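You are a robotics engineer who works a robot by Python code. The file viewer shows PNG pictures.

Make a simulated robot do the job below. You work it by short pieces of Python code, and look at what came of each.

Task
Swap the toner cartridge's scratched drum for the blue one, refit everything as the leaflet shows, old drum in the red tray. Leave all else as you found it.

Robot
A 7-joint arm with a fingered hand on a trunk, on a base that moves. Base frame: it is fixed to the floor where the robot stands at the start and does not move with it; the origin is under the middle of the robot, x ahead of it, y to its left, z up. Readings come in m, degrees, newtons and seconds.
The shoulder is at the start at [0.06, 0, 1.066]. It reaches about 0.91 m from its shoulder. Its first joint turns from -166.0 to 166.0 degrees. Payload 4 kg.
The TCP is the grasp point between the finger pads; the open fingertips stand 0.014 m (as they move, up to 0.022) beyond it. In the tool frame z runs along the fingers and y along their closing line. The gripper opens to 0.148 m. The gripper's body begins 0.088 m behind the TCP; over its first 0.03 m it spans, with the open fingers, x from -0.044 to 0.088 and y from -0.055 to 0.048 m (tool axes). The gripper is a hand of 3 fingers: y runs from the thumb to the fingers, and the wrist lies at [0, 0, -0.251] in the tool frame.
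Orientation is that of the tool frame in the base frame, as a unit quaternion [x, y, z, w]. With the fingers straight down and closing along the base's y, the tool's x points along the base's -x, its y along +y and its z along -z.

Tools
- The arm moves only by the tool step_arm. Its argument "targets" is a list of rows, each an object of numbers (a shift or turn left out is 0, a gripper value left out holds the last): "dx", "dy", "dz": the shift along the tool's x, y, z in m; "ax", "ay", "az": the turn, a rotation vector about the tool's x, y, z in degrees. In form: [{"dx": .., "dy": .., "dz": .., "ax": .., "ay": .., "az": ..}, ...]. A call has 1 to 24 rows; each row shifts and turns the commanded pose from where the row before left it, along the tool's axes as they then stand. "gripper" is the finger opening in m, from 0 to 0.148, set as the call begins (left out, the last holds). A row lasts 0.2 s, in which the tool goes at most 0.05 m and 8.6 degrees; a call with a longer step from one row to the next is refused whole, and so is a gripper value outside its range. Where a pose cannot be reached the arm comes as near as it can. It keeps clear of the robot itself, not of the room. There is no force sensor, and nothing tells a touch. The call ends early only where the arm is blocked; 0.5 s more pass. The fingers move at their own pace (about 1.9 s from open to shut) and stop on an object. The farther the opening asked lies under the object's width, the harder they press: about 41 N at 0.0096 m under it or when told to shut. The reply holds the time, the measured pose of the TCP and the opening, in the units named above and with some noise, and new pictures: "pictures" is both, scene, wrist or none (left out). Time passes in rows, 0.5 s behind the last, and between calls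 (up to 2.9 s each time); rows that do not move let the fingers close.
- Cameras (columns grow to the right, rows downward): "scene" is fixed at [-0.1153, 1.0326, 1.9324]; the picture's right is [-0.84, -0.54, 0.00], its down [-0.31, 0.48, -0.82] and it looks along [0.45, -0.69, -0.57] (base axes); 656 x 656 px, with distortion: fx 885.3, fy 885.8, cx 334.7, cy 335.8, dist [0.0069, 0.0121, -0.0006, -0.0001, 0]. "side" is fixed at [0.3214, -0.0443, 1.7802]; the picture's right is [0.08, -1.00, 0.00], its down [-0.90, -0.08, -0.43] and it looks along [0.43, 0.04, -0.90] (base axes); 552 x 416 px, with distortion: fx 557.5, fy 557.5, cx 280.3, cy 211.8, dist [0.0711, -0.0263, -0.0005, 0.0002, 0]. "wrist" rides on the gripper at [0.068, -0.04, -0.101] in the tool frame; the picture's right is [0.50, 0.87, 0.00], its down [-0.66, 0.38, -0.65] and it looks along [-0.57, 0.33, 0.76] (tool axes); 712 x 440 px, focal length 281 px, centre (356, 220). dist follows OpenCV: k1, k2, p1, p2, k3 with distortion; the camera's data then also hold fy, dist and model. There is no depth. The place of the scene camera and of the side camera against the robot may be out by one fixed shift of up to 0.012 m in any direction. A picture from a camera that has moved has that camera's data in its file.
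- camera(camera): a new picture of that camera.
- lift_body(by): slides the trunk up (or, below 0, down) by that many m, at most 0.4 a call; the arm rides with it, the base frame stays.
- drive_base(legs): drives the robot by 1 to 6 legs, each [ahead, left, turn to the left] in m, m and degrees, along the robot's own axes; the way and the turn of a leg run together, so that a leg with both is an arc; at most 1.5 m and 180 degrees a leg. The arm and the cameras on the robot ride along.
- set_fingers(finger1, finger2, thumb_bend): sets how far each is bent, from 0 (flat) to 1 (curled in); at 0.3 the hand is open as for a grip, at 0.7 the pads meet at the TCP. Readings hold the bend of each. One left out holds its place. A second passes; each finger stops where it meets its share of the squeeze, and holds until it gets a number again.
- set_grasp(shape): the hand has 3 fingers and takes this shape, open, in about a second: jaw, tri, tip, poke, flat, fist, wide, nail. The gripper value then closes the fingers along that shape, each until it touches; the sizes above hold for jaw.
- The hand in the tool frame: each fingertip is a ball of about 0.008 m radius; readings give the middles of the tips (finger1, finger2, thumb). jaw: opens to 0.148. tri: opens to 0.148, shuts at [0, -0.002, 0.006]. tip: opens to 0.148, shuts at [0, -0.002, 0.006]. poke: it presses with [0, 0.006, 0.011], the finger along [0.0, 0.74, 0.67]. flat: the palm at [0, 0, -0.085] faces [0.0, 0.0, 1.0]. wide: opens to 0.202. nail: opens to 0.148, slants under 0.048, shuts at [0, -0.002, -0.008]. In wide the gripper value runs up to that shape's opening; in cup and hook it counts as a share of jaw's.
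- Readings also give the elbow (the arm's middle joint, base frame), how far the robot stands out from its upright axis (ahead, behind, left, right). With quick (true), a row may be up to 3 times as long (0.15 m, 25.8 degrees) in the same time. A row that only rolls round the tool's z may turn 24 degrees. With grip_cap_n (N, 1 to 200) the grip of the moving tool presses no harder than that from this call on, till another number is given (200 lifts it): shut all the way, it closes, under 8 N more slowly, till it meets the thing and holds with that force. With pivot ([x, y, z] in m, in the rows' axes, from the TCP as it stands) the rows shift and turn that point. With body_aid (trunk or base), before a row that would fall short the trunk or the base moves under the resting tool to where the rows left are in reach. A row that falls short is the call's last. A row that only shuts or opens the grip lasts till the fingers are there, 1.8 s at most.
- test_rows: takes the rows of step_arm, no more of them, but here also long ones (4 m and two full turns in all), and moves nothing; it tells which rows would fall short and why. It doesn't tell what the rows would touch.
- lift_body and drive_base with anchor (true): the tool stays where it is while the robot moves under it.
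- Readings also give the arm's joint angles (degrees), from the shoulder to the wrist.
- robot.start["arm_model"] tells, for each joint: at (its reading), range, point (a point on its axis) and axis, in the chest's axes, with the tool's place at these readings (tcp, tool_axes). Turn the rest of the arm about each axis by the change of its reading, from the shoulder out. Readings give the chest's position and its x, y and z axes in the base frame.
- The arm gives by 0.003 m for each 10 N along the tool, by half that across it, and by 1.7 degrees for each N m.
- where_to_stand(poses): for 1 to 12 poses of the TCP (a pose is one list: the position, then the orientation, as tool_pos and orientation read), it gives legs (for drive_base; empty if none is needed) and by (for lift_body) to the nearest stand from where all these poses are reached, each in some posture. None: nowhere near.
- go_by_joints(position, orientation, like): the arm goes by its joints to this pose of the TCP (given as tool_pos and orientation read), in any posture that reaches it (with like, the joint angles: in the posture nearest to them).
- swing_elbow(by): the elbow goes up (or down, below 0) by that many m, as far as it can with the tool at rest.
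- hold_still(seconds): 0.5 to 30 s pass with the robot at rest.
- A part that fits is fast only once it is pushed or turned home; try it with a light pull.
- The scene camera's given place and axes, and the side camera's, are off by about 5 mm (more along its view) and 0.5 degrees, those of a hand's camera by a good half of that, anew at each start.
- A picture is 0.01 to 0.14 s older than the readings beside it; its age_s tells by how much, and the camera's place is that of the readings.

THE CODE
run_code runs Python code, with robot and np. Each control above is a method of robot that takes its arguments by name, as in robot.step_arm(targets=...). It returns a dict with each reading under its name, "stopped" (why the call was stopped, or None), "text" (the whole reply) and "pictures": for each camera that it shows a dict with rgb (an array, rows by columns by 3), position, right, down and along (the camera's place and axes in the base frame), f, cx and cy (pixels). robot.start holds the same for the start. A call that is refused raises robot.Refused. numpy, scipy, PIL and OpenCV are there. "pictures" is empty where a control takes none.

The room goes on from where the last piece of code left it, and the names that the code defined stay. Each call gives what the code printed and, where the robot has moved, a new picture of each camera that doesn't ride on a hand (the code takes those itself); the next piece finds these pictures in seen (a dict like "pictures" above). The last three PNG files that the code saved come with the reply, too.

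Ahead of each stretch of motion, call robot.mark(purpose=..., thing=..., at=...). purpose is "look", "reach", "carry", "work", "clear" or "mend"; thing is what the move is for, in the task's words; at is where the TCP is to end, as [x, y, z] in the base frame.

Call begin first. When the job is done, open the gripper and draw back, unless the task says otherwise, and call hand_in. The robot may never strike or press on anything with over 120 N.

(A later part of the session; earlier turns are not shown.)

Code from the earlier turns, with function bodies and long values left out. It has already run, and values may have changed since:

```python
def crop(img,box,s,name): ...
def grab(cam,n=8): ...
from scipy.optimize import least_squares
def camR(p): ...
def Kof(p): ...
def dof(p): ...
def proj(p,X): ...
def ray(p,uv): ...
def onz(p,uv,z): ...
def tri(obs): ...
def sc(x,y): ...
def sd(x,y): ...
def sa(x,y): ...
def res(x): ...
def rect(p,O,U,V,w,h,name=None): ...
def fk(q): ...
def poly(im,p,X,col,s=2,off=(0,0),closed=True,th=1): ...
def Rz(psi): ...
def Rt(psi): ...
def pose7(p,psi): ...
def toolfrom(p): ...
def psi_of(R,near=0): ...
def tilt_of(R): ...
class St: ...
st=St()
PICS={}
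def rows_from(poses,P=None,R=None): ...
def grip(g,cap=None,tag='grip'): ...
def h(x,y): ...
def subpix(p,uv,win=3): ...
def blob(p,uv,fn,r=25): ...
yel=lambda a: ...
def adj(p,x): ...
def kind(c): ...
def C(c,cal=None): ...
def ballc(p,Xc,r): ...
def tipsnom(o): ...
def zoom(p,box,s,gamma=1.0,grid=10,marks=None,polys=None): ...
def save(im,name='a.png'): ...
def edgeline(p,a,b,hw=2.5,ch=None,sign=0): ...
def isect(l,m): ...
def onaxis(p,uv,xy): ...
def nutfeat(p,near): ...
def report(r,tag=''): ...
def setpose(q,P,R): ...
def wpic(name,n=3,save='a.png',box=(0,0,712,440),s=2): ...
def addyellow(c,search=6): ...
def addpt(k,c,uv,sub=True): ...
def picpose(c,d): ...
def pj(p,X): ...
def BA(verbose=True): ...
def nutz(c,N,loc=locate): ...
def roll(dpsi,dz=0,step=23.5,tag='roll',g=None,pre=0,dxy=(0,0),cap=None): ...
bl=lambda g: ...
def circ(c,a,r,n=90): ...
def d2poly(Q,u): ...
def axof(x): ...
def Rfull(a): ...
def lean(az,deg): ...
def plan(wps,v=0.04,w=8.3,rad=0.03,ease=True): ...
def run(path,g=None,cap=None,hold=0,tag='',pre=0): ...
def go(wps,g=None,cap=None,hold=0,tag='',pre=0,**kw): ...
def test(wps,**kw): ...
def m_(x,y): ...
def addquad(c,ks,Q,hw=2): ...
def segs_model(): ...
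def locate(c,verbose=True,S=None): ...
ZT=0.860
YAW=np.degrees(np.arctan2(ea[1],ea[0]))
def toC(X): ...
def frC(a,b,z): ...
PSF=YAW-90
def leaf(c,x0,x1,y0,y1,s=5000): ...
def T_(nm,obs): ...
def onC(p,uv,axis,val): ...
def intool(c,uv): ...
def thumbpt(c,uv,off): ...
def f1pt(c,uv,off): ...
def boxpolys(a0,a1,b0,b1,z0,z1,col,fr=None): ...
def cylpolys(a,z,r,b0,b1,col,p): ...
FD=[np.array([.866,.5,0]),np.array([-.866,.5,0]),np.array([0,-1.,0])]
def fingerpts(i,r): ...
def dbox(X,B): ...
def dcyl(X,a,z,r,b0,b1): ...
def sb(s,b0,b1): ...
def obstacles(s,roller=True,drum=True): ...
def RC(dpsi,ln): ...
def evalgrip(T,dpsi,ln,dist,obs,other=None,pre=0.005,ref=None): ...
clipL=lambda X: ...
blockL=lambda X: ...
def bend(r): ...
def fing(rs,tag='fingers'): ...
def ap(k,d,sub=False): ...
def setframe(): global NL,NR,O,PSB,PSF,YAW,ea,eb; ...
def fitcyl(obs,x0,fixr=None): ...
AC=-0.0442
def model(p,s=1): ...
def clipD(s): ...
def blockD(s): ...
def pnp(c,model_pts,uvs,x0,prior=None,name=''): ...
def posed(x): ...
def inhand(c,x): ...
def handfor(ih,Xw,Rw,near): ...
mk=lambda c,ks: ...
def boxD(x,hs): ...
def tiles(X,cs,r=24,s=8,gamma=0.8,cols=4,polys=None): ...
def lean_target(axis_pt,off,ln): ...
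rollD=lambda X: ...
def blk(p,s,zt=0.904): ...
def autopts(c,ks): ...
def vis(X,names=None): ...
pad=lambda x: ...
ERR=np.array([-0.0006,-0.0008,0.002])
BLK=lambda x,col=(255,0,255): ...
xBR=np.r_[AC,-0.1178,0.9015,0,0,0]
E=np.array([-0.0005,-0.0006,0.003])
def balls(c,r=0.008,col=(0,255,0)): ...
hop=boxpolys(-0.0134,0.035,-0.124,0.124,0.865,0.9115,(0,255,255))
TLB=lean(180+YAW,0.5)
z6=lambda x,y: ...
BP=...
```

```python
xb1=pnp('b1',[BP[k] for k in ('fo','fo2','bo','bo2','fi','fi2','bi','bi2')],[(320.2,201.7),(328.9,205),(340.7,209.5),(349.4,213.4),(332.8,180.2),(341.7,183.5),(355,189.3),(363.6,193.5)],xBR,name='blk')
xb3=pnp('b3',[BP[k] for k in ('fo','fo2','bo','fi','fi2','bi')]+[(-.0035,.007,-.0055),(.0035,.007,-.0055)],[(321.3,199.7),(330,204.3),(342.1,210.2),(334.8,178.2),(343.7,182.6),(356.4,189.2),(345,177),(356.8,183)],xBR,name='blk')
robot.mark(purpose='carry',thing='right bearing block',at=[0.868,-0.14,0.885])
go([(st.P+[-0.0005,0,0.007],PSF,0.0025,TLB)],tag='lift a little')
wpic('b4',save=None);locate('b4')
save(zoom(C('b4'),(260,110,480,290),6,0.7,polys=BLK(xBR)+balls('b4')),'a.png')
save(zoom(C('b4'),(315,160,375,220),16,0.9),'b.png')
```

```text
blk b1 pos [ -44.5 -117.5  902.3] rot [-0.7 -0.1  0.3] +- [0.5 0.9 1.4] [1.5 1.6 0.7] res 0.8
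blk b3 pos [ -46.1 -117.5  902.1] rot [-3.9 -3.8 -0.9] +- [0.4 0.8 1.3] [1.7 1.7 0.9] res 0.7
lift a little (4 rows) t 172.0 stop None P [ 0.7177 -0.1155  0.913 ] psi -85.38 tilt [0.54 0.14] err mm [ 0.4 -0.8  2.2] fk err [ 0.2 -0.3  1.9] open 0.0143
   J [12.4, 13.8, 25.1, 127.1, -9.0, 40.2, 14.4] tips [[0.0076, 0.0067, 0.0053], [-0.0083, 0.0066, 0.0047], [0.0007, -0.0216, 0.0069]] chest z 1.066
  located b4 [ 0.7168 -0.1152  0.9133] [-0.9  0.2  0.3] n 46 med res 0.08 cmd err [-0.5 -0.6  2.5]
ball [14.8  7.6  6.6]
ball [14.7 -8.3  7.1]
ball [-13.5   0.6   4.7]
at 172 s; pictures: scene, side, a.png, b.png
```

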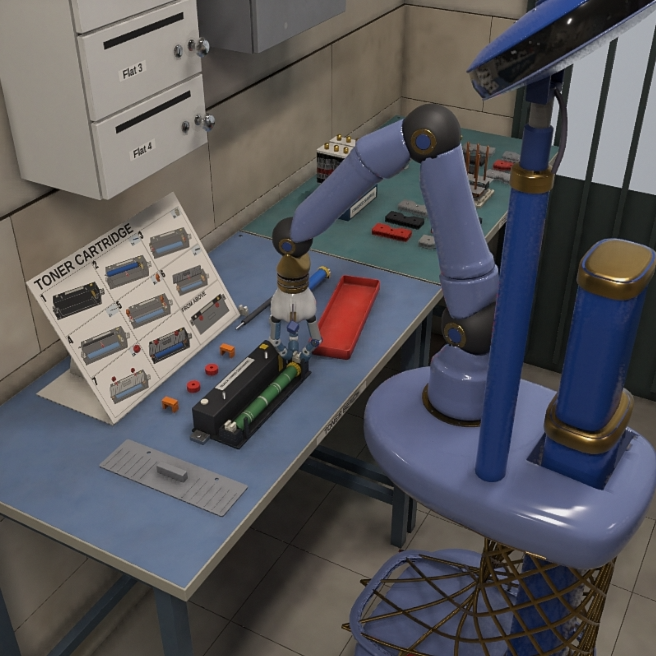

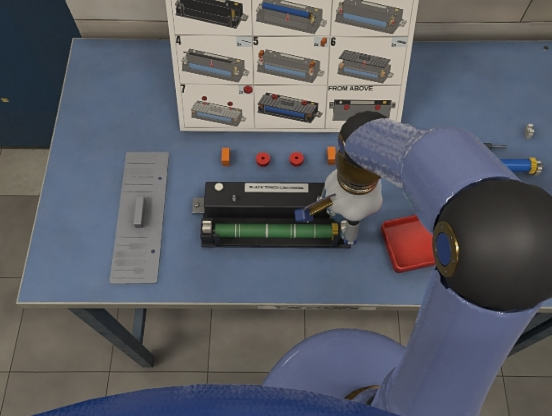

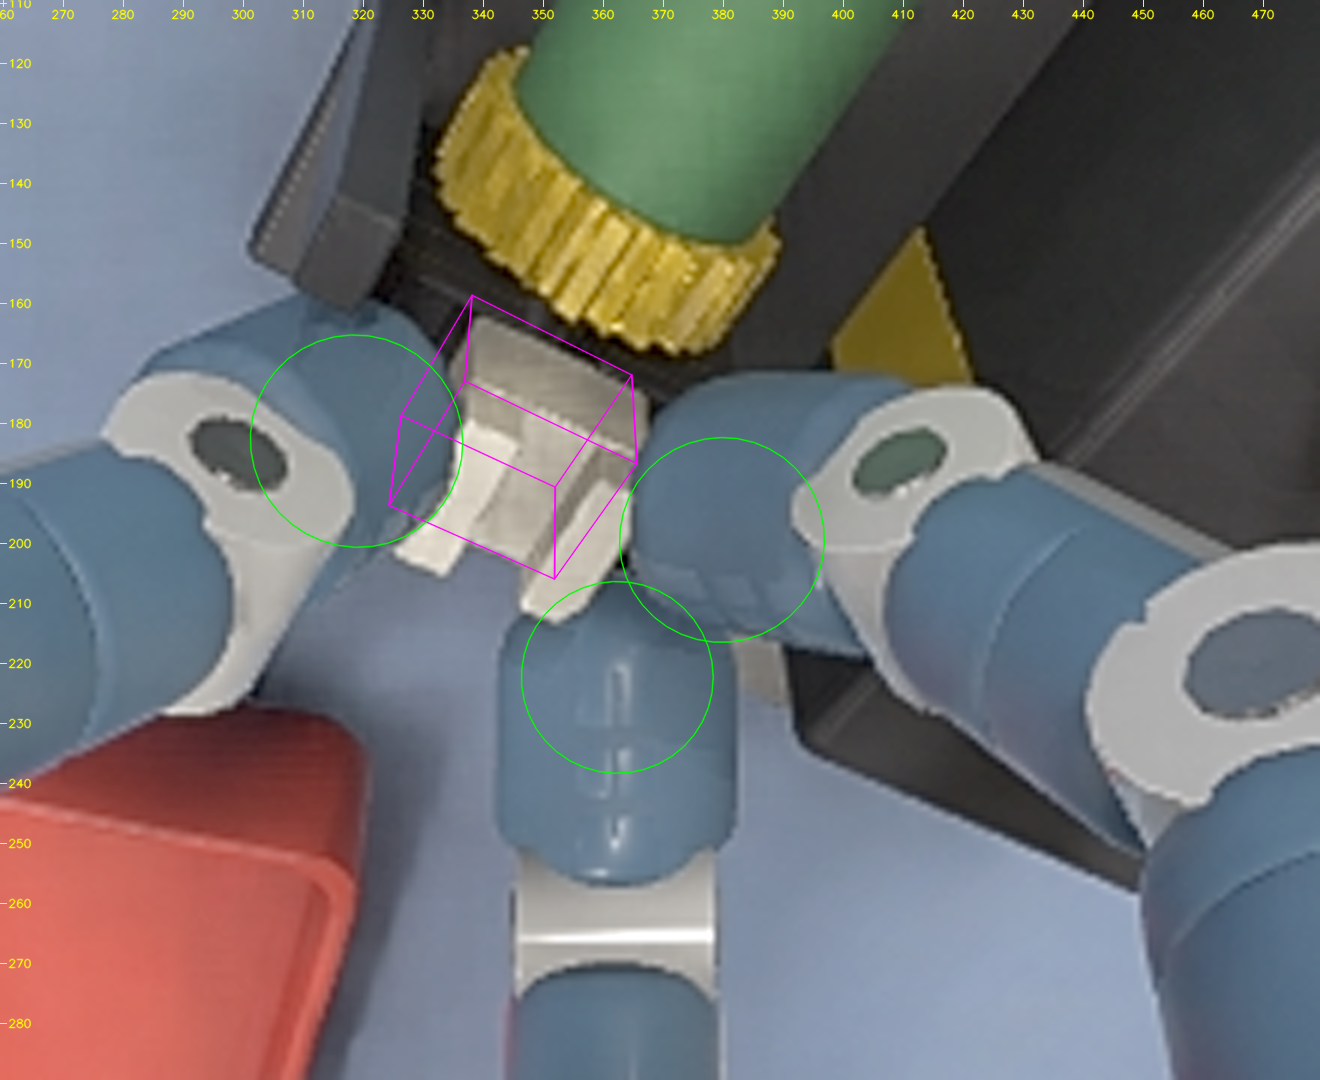

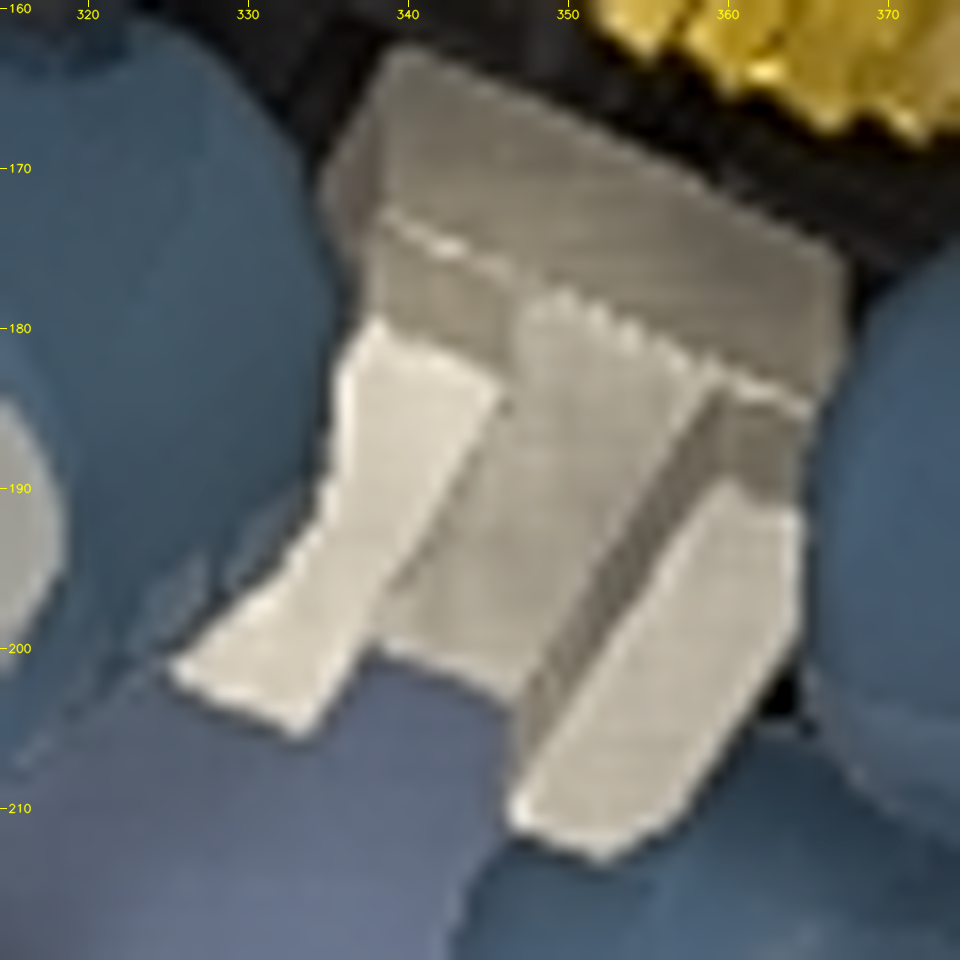

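```python
best=None
for HBk in (0.014,0.015,0.016,0.017):
    xb4=pnp('b4',[BP[k] for k in ('fo','fo2','bo','fi2','bi')]+[(-.008,.007,-.006),(.008,.007,-.006),(-.008,.007,-HBk),(.008,.007,-HBk)],[(325,201.5),(333.5,205.7),(346,210.6),(346,183.3),(359.8,189.3),(338.3,172.5),(365.5,185),(339.2,162.2),(367.2,175.8)],np.r_[AC,-0.1178,0.907,0,0,0],prior=np.array([.002,.002,.0007,.2,.2,.2]),name='blk %.3f'%HBk)
```

```text
blk 0.014 b4 pos [ -43.6 -117.3  907.3] rot [0.5 1.3 1.3] +- [0.2 0.4 0.5] [1.  0.9 0.8] res 2.2
blk 0.015 b4 pos [ -43.5 -117.5  907.1] rot [-0.9  0.1  1.6] +- [0.2 0.4 0.6] [1.  0.9 0.7] res 2.1
blk 0.016 b4 pos [ -43.4 -117.7  906.8] rot [-2.3 -1.   1.8] +- [0.2 0.4 0.6] [0.9 0.8 0.7] res 2.1
blk 0.017 b4 pos [ -43.4 -117.8  906.7] rot [-3.7 -1.9  2. ] +- [0.2 0.4 0.6] [0.9 0.8 0.7] res 2.0
at 172 s; pictures: none, as the robot has not moved
```

```python
def blkpts(q):
    A1,A0,B1,A2,B2,ZD,H,ZR=q
    return dict(fo=(-A1,-B1,0),fo2=(-A0,-B1,0),bo=(A0,-B1,0),bo2=(A1,-B1,0),fi=(-A1,B1,0),fi2=(-A0,B1,0),bi=(A0,B1,0),bi2=(A1,B1,0),mfi=(-A2,B2,-ZD),mbi=(A2,B2,-ZD),mfo=(-A2,-B2,-ZD),lfi=(-A2,B2,-H),lbi=(A2,B2,-H),rfi=(-A2,B2,-ZR),rbi=(A2,B2,-ZR),nfo=(-A0,-B2,-ZD),nbi=(A0,B2,-ZD))
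OB={'b1':dict(fo=(320.2,201.7),fo2=(328.9,205),bo=(340.7,209.5),bo2=(349.4,213.4),fi=(332.8,180.2),fi2=(341.7,183.5),bi=(355,189.3),bi2=(363.6,193.5),mfi=(332.9,172.4),mbi=(362.3,185),rfi=(331.7,166.3),rbi=(361.7,179.8),nfo=(332.6,198.6)),
'b4':dict(fo=(325,201.5),fo2=(333.5,205.7),bo=(346,210.6),fi2=(346,183.3),bi=(359.8,189.3),mfi=(338.3,172.3),lfi=(339.0,162.2),lbi=(367.4,175.8),nfo=(337.6,199.3))}
def f(v):
    P_=blkpts(v[:8]);out=[]
    for c,x in (('b1',v[8:14]),('b4',v[14:20])):
        for k,u in OB[c].items(): out+=list((pj(C(c),posed(x)(*P_[k]))[0]-u)/0.5)
    out+=list((v[8:14]-np.r_[AC,-0.1178,0.9018,0,0,0])/[.001,.001,.0005,.01,.01,.02])+list((v[14:20]-np.r_[AC,-0.1178,0.907,0,0,0])/[.002,.002,.001,.05,.05,.1])
    return np.array(out)
o=least_squares(f,np.r_[.00775,.0035,.00675,.008,.007,.006,.015,.012,xBR,xb4],x_scale=1e-3)
print((o.x[:8]*1000).round(1),(o.x[8:11]*1000).round(1),np.degrees(o.x[11:14]).round(1),(o.x[14:17]*1000).round(1),np.degrees(o.x[17:20]).round(1),np.abs(o.fun).max())
print(np.sqrt(np.diag(np.linalg.inv(o.jac.T@o.jac)))[:8]*1000)
BQ=o.x[:8];BPT=blkpts(BQ);xb4=o.x[14:20]
ihb=inhand('b4',xb4);print(ihb[0]*1000)
print(handfor(ihb,np.array([0.80,-0.18,ZT+BQ[6]]),Rz(YAW),PSF))
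```

```text
[ 7.9  3.1  6.9  8.   6.7  6.1 17.3 11.4] [ -44.2 -117.9  901.7] [-0.3 -0.2  1.4] [ -43.5 -117.2  907.6] [-2.7 -3.4  3.1] 5.272302467335294
[0.1163 0.0791 0.0933 0.1051 0.1306 0.2507 0.95   0.4148]
[ 0.6437 -7.3328  5.664 ]
(array([ 0.8076, -0.1807,  0.8826]), np.float64(-88.50254087058036), array([2.6623, 2.9717]))
at 172 s; pictures: none, as the robot has not moved
```

```python
print(onC(C('b1'),(343.3,164.5),1,-0.111),onC(C('b3'),(347.7,166.3),1,-0.111))
PBR=np.array([0.806,-0.182,0.8825])
robot.mark(purpose='carry',thing='right bearing block',at=PBR.tolist())
P0=st.P.copy()
go([(P0+[0,0,0.016],PSF,0.012,TLB),(frC(AC+0.008,-0.170,0.926),PSF,0.025,TLB),(PBR+[0,0,0.022],PSF,0.03,(0.5,0.5)),(PBR+[0,0,0.003]-ERR,PSF,0.012,(0.5,0.5))],rad=0.02,tag='block to bench')
wpic('b5')
save(zoom(C('b5'),(315,160,375,220),16,0.9),'b.png')
```

```text
[-0.0468 -0.111   0.8845] [-0.0475 -0.111   0.8848]
block to bench (9 rows) t 174.3 stop None P [ 0.8062 -0.1822  0.8858] psi -85.38 tilt [-0.6   0.31] err mm [-0.4 -1.   2.3] fk err [ 0.  -0.8  1.6] open 0.0141
   J [17.8, 29.0, 21.1, 109.6, -13.8, 44.6, 6.4] tips [[0.0076, 0.0067, 0.0053], [-0.009, 0.0067, 0.0063], [0.0007, -0.0216, 0.0069]] chest z 1.0665
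at 174 s; pictures: scene, side, a.png, b.png
```

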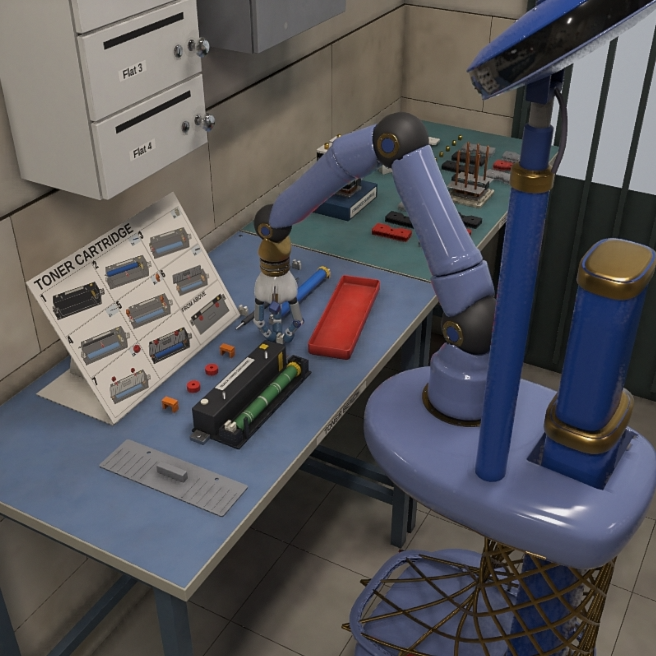

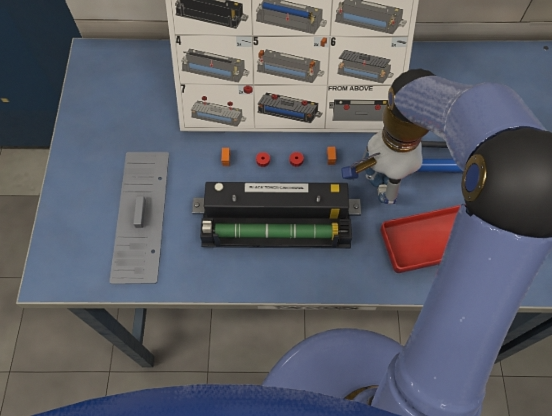

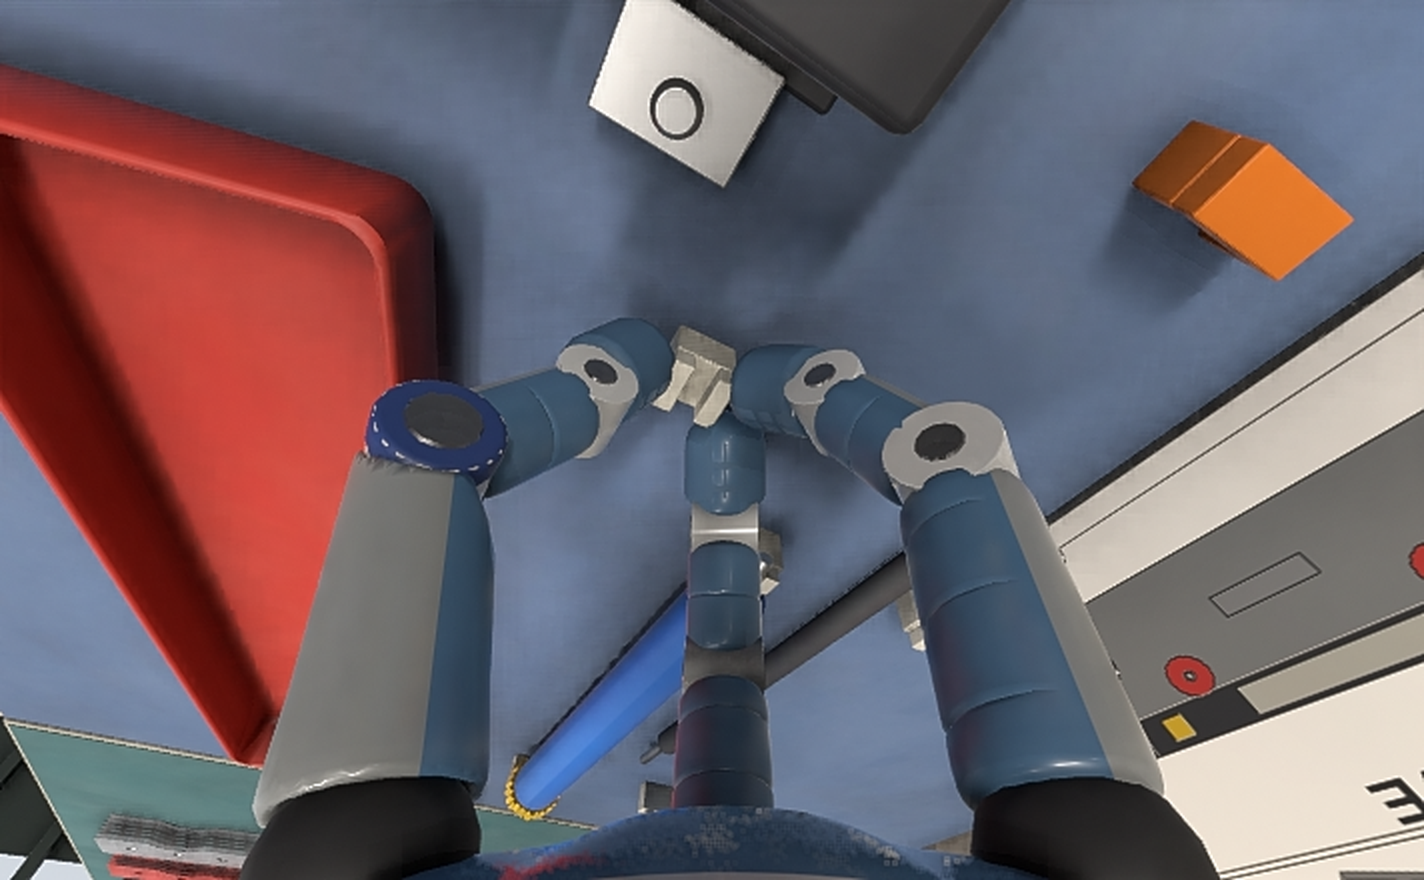

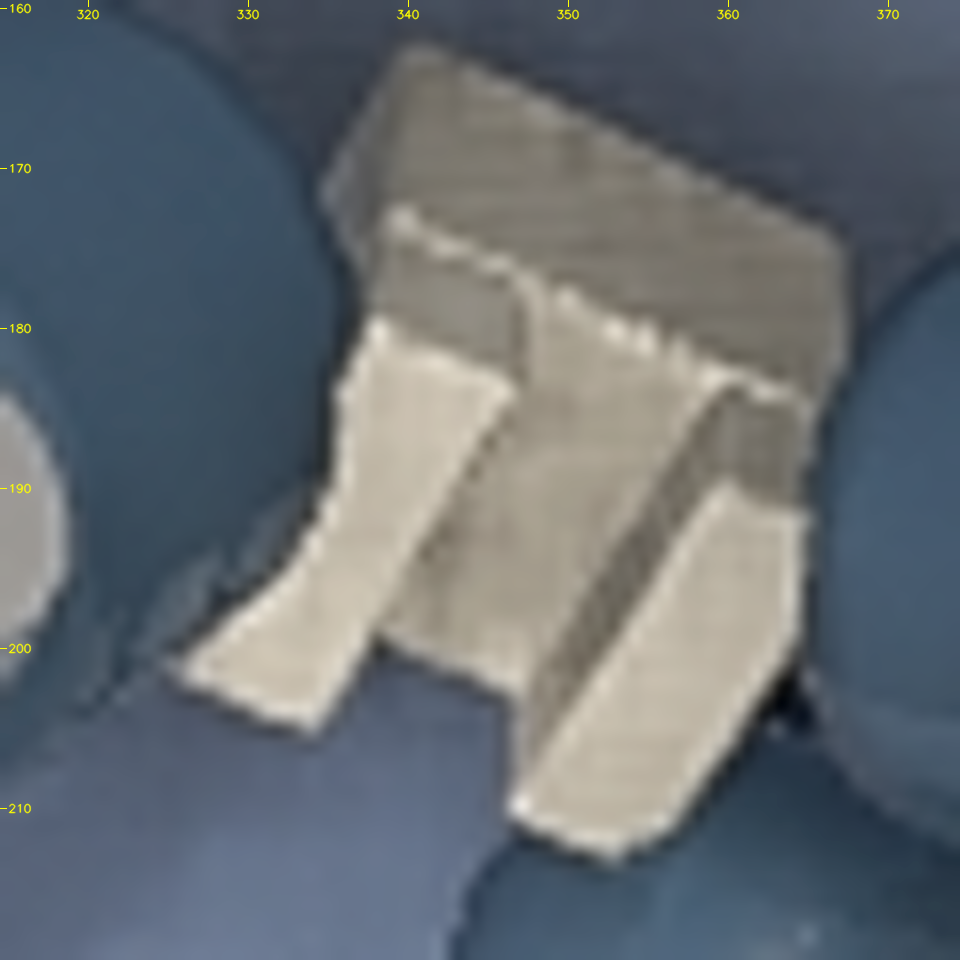

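```python
go([(st.P+[0,0,-0.0032],PSF,0.004,(1.5,1.5))],tag='set down')
fing([0.0125,0.0125,0.027])
wpic('b6',save=None)
save(zoom(C('b6'),(300,145,390,235),10,0.9),'b.png')
GBL=frC(AC+0.0083,0.118,0.9072)
robot.mark(purpose='reach',thing='left bearing block',at=GBL.tolist())
go([(st.P+[0,0,0.03],PSF,0.02),((0.78,-0.14,0.955),PSF,0.045),(GBL+[0,-0.01,0.045],PSF,0.048),(GBL+[0,0,0.016]-E,PSF,0.02)],tag='over left block')
wpic('b7');locate('b7')
xBL=np.r_[AC,0.118,0.9017,0,0,0]
BLK=lambda x,col=(255,0,255):boxpolys(-0.008,0.008,-0.0069,0.0069,-0.0172,0,col,posed(x))
save(zoom(C('b7'),(270,90,450,270),6,0.7,polys=BLK(xBL)),'c.png')
```

```text
set down (1 rows) t 174.8 stop None P [ 0.8063 -0.1828  0.883 ] psi -85.36 tilt [-1.44  1.54] err mm [-0.3 -1.6  2.7] fk err [ 0.3 -1.1  2.3] open 0.0141
   J [18.8, 29.9, 21.6, 108.8, -12.7, 45.3, 5.0] tips [[0.0076, 0.0067, 0.0053], [-0.009, 0.0067, 0.0063], [0.0007, -0.0216, 0.0069]] chest z 1.0665
fingers t 175.7 stop None P [ 0.8062 -0.1825  0.8828] psi -85.42 tilt [-1.38  1.6 ] err mm [-0.4 -1.3  2.5] fk err [ 0.5 -0.9  2. ] open 0.0226
   J [18.8, 30.0, 21.6, 108.8, -12.7, 45.2, 5.0] tips [[0.0108, 0.007, 0.0056], [-0.0115, 0.0073, 0.0064], [0.0006, -0.029, 0.0057]] chest z 1.0665
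   bend [0.67, 0.67, 0.59] r [12.8528 13.609  29.    ] asked [12.5 12.5 27. ]
over left block (11 rows) t 178.3 stop None P [0.698  0.1195 0.9223] psi -85.39 tilt [-0.22 -0.13] err mm [-0.9 -1.1  2.1] fk err [-0.7 -0.6  1.9] open 0.0226
   J [-18.4, 27.5, 30.4, 106.4, -17.4, 51.0, 52.7] tips [[0.0108, 0.007, 0.0056], [-0.011, 0.007, 0.0056], [0.0006, -0.029, 0.0057]] chest z 1.066
  located b7 [0.6982 0.1198 0.9226] [0.2 0.3 0.2] n 119 med res 0.17 cmd err [-0.7 -0.7  2.4]
at 178 s; pictures: scene, side, b.png, a.png, c.png
```

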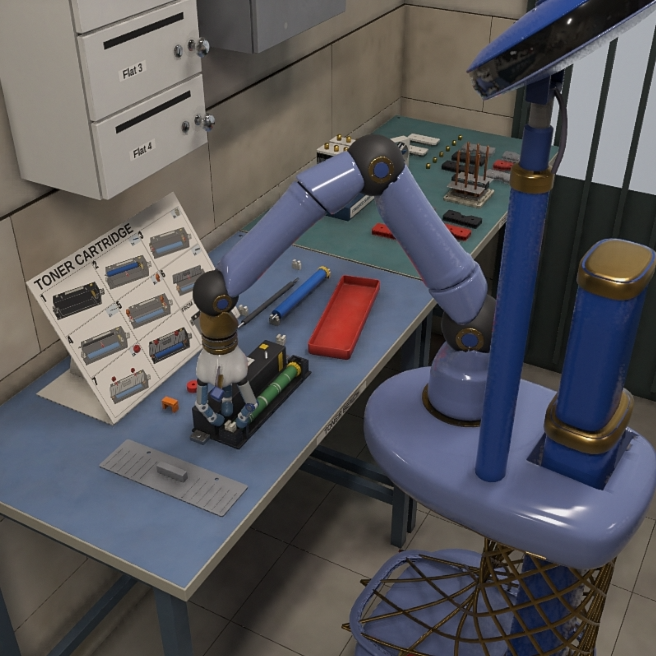

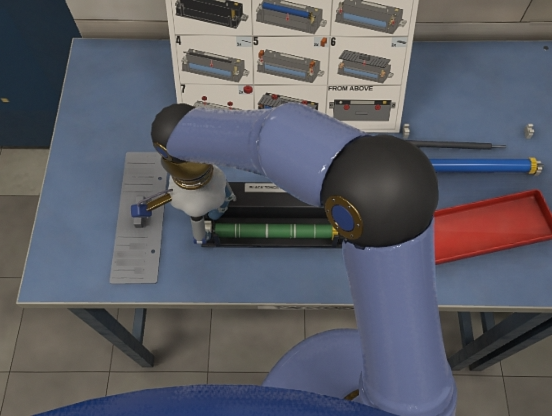

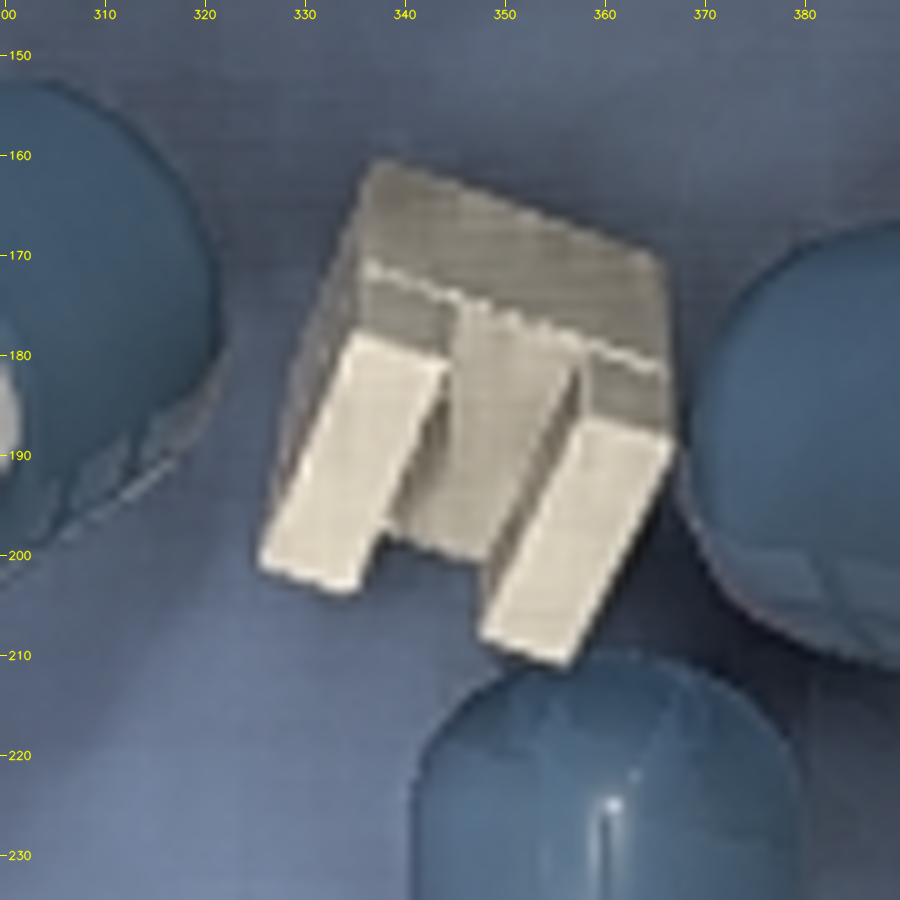

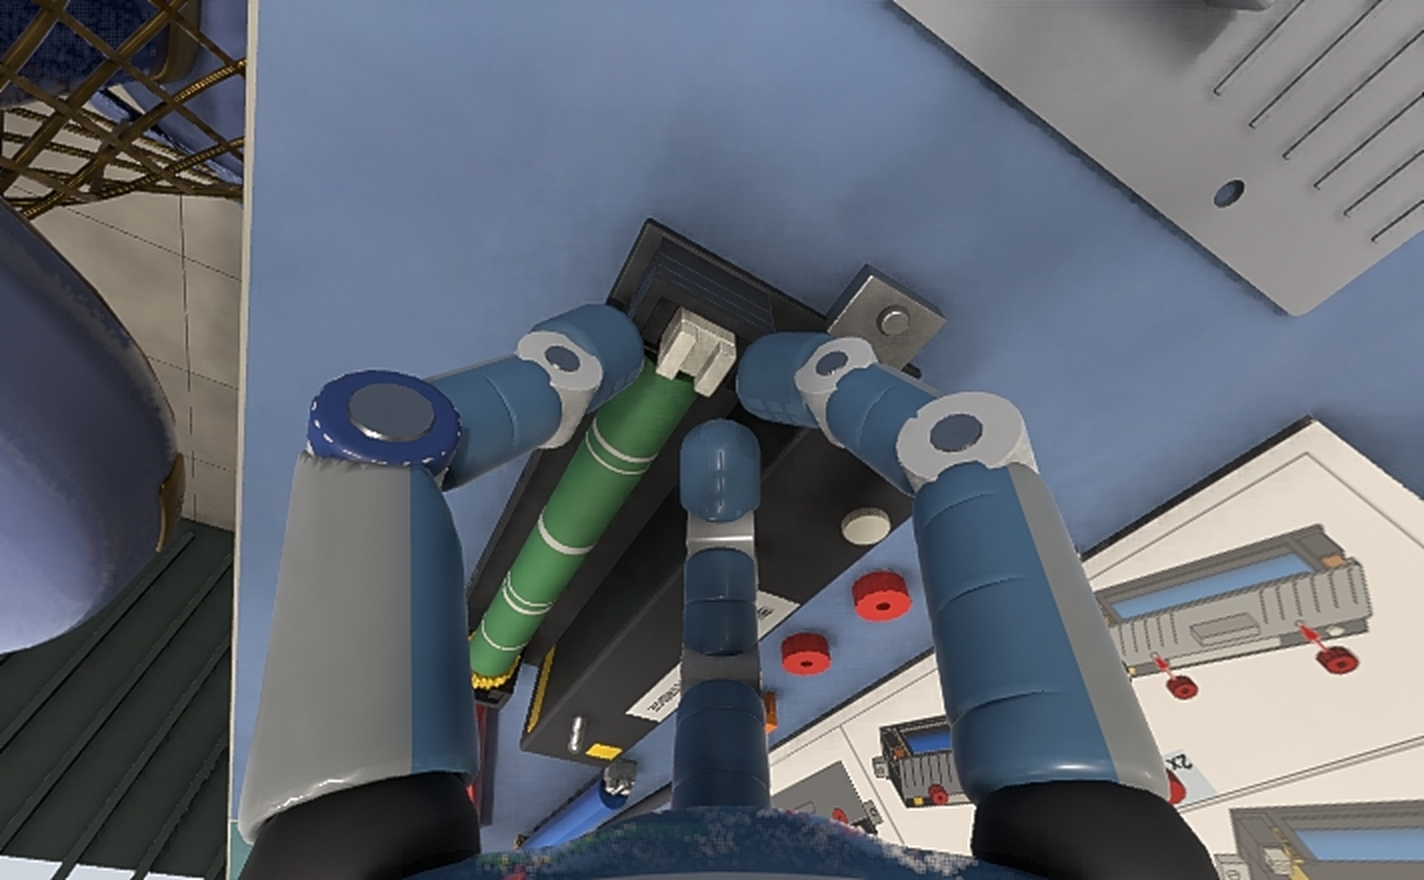

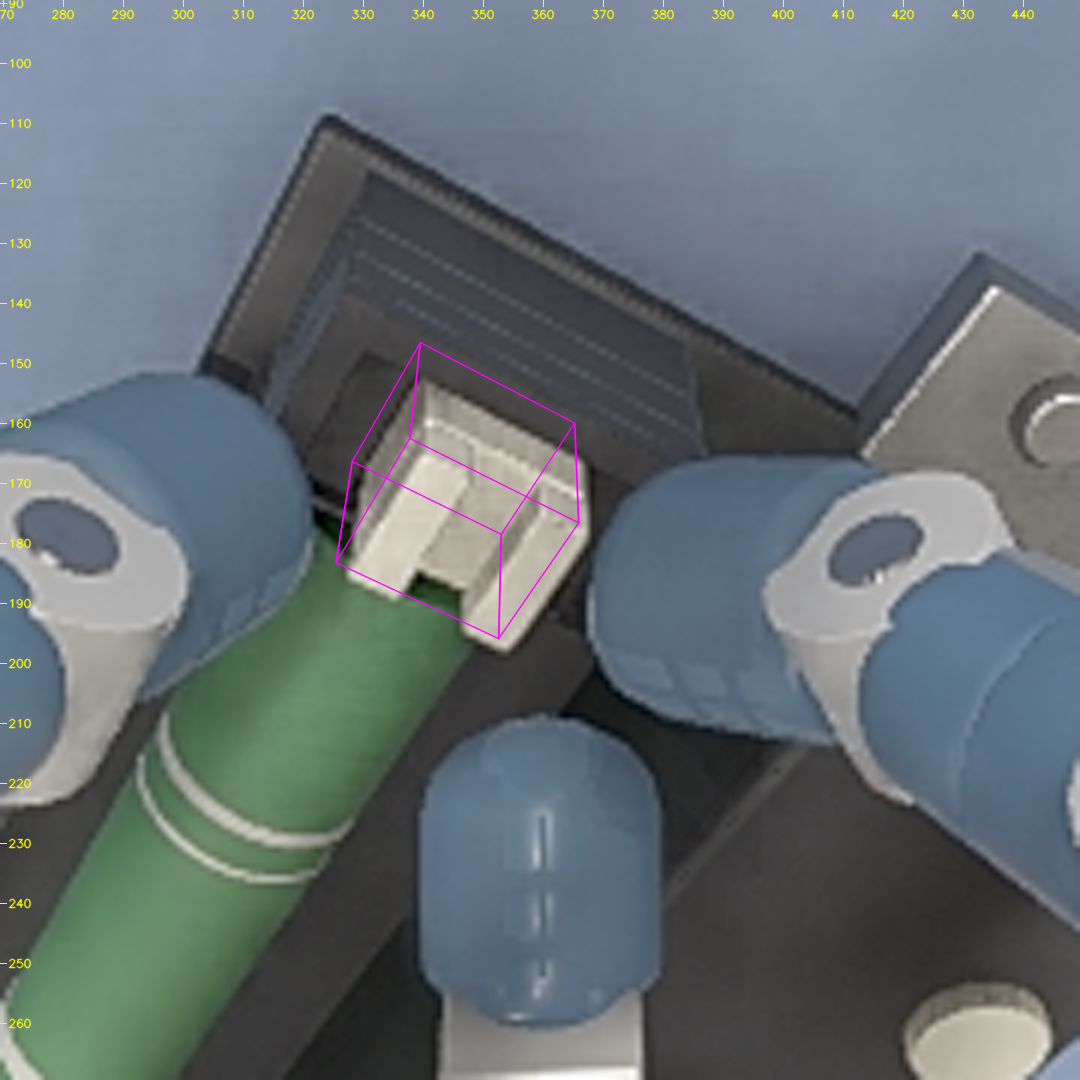

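```python
z6=lambda x,y:(270+x/6-.5,90+y/6-.5)
BPT=blkpts([.0079,.0032,.0069,.008,.0069,.006,.0172,.0114])
xBL=pnp('b7',[BPT[k] for k in ('fo','fo2','bo','bo2','fi','bi','bi2')],[z6(346,577),z6(396,602),z6(463,631),z6(509,654),z6(423,446),z6(541,505),z6(591,529)],xBL,prior=np.array([.003,.003,.0005,.02,.02,.05]),name='left blk')
GBL=frC(xBL[0]+0.0078,xBL[1],0.9074)
E=np.array([-0.0007,-0.0007,0.0024])
go([(GBL-E,PSF,0.01)],cap=8,tag='down on block')
fing([0.003,0.003,0.0165])
wpic('b8',save=None);locate('b8')
save(zoom(C('b8'),(260,110,480,290),6,0.7,polys=BLK(xBL)+balls('b8')),'a.png')
```

```text
left blk b7 pos [-43.  117.8 902.1] rot [-2.  -0.3  0.5] +- [0.2 0.3 0.5] [0.9 1.  0.7] res 0.6
down on block (2 rows) t 179.2 stop None P [0.6991 0.1188 0.9084] psi -85.39 tilt [-0.18 -0.1 ] err mm [-0.7 -1.6  3.4] fk err [-0.3 -1.1  2.8] open 0.0225
   J [-19.0, 28.9, 29.5, 107.1, -18.4, 48.9, 53.4] tips [[0.0108, 0.007, 0.0056], [-0.0107, 0.0061, 0.0059], [0.0006, -0.029, 0.0057]] chest z 1.066
fingers t 180.4 stop None P [0.698  0.1188 0.9084] psi -85.40 tilt [-0.29 -0.15] err mm [-1.9 -1.7  3.4] fk err [-1.5 -1.1  2.9] open 0.0141
   J [-19.0, 28.9, 29.6, 107.1, -18.3, 49.1, 53.3] tips [[0.0075, 0.0048, 0.0058], [-0.0112, 0.0069, 0.0069], [-0.0003, -0.0232, 0.008]] chest z 1.066
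   bend [0.7, 0.67, 0.64] r [ 8.895  13.1492 23.2   ] asked [ 3.   3.  16.5]
  located b8 [0.6988 0.1189 0.9086] [0.9 0.1 0.1] n 114 med res 0.13 cmd err [-1.  -1.5  3.6]
ball [13.5  6.4  1.2]
ball [ 15.5 -12.3   0.1]
ball [-14.6  -1.3  -0.8]
at 180 s; pictures: scene, side, a.png
```

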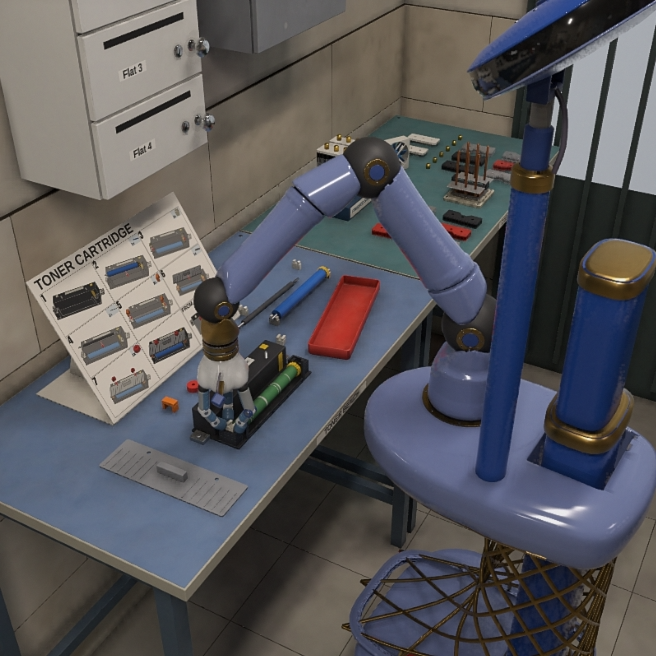

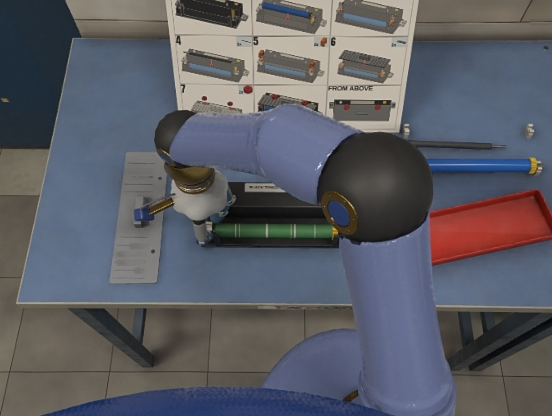

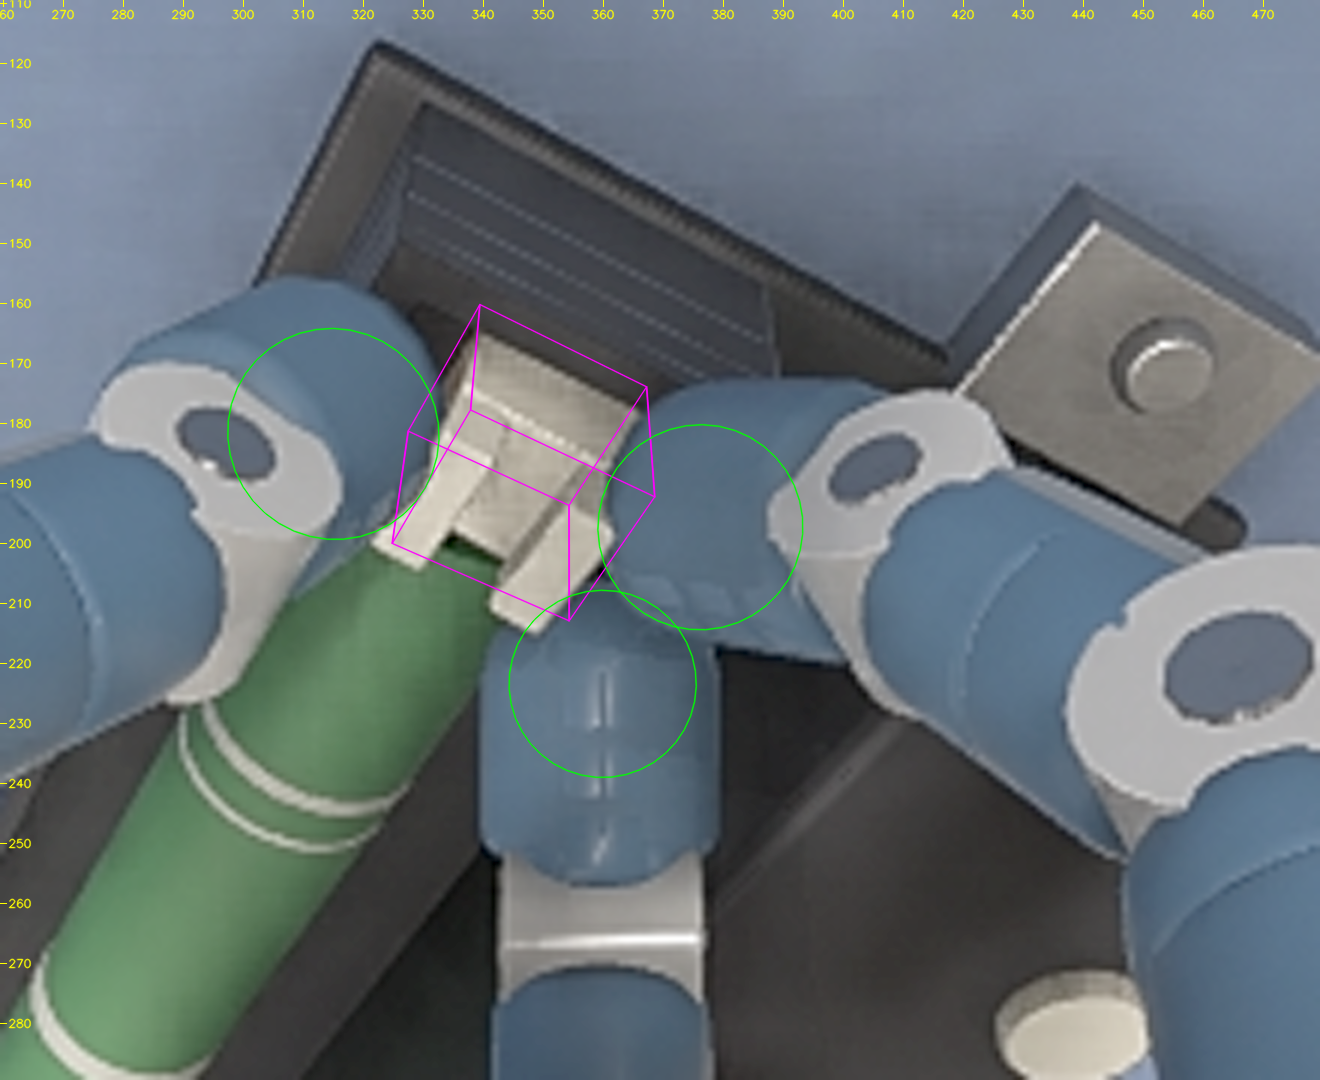

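```python
go([(st.P+[-0.0005,0,0.0012],PSF,0.01)],tag='ease')
fing([0.003,0.003,0.0165])
wpic('b9',save=None);locate('b9')
save(zoom(C('b9'),(260,110,480,290),6,0.7,polys=BLK(xBL)+balls('b9')),'a.png')
```

```text
ease (1 rows) t 181.1 stop None P [0.6978 0.1192 0.9089] psi -85.36 tilt [-0.21 -0.13] err mm [-1.6 -1.2  2.7] fk err [-1.  -0.8  2.2] open 0.0141
   J [-19.0, 28.8, 29.6, 107.1, -18.2, 49.1, 53.2] tips [[0.0075, 0.0048, 0.0058], [-0.0078, 0.0071, 0.006], [-0.0003, -0.0232, 0.008]] chest z 1.0659
fingers t 182.0 stop None P [0.6977 0.1187 0.9084] psi -85.41 tilt [-0.17  0.04] err mm [-1.7 -1.8  2.2] fk err [ 0.3 -0.5  2.6] open 0.0148
   J [-18.9, 28.8, 29.6, 107.0, -18.2, 49.0, 53.1] tips [[0.0075, 0.0048, 0.0058], [-0.0069, 0.005, 0.0066], [-0.0004, -0.0245, 0.0076]] chest z 1.066
   bend [0.7, 0.7, 0.64] r [ 8.895   8.4754 24.5   ] asked [ 3.   3.  16.5]
  located b9 [0.6999 0.1186 0.9083] [ 2.2 -0.  -0.1] n 117 med res 0.15 cmd err [ 0.5 -1.8  2.1]
ball [14.5  6.1  1. ]
ball [14.6 -8.3  0.2]
ball [-14.9  -1.7  -0.7]
at 182 s; pictures: scene, side, a.png
```

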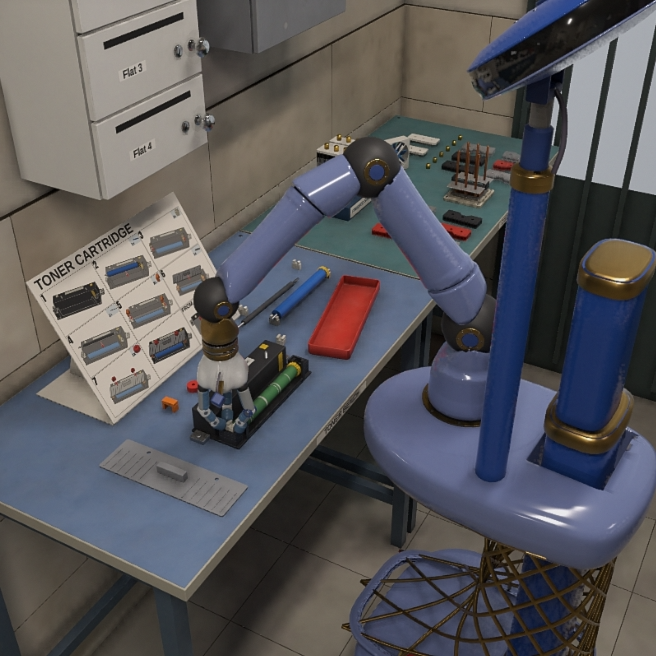

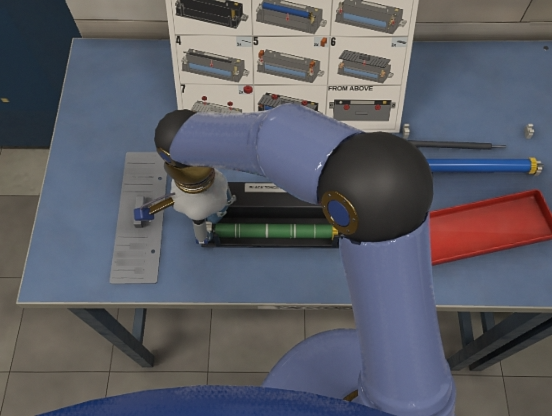

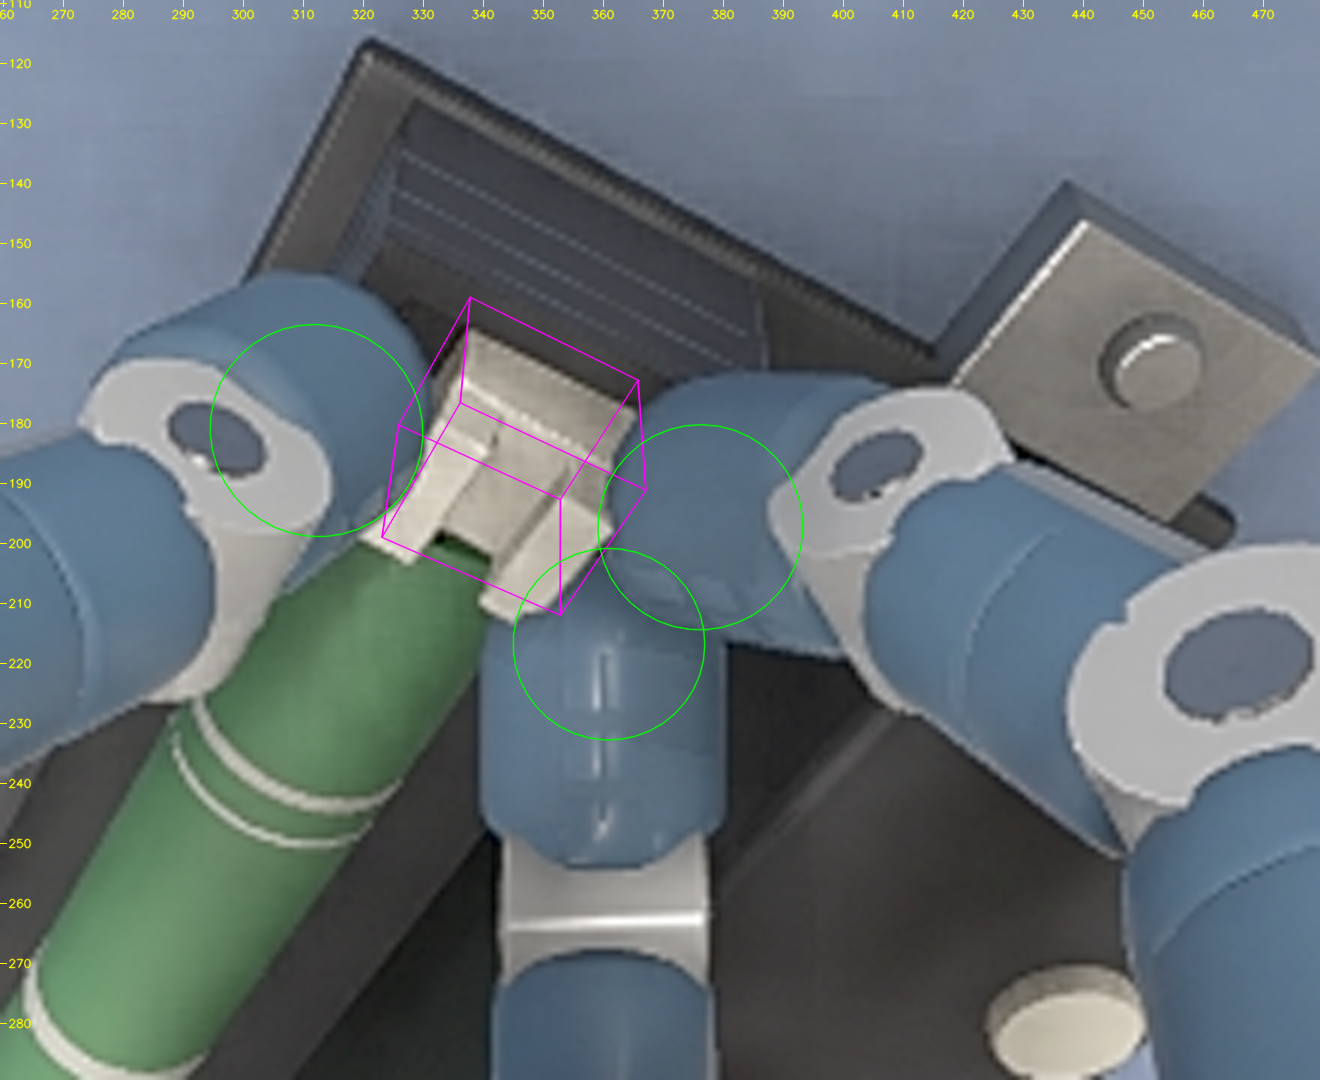

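```python
robot.mark(purpose='carry',thing='left bearing block',at=[0.815,0.185,0.8825])
go([(st.P+[0,0,0.010],PSF,0.003)],tag='lift')
wpic('b10',save=None);locate('b10')
save(zoom(C('b10'),(260,110,480,290),6,0.7,polys=balls('b10')),'a.png')
save(zoom(C('b10'),(315,160,375,220),16,0.9),'b.png')
```

```text
lift (5 rows) t 183.5 stop None P [0.6989 0.1188 0.9193] psi -85.42 tilt [-0.15 -0.06] err mm [-0.5 -1.6  3.1] fk err [ 0.7 -1.   2.5] open 0.0146
   J [-18.5, 27.8, 30.0, 106.5, -17.5, 50.4, 52.5] tips [[0.0073, 0.0063, 0.006], [-0.0069, 0.005, 0.0066], [-0.0014, -0.0235, 0.0093]] chest z 1.066
  located b10 [0.6992 0.1191 0.9195] [0.3 0.3 0.2] n 116 med res 0.16 cmd err [-0.2 -1.4  3.3]
ball [15.3  6.4 12. ]
ball [14.  -7.8 11.3]
ball [-14.5  -2.3   8.7]
at 183 s; pictures: scene, side, a.png, b.png
```

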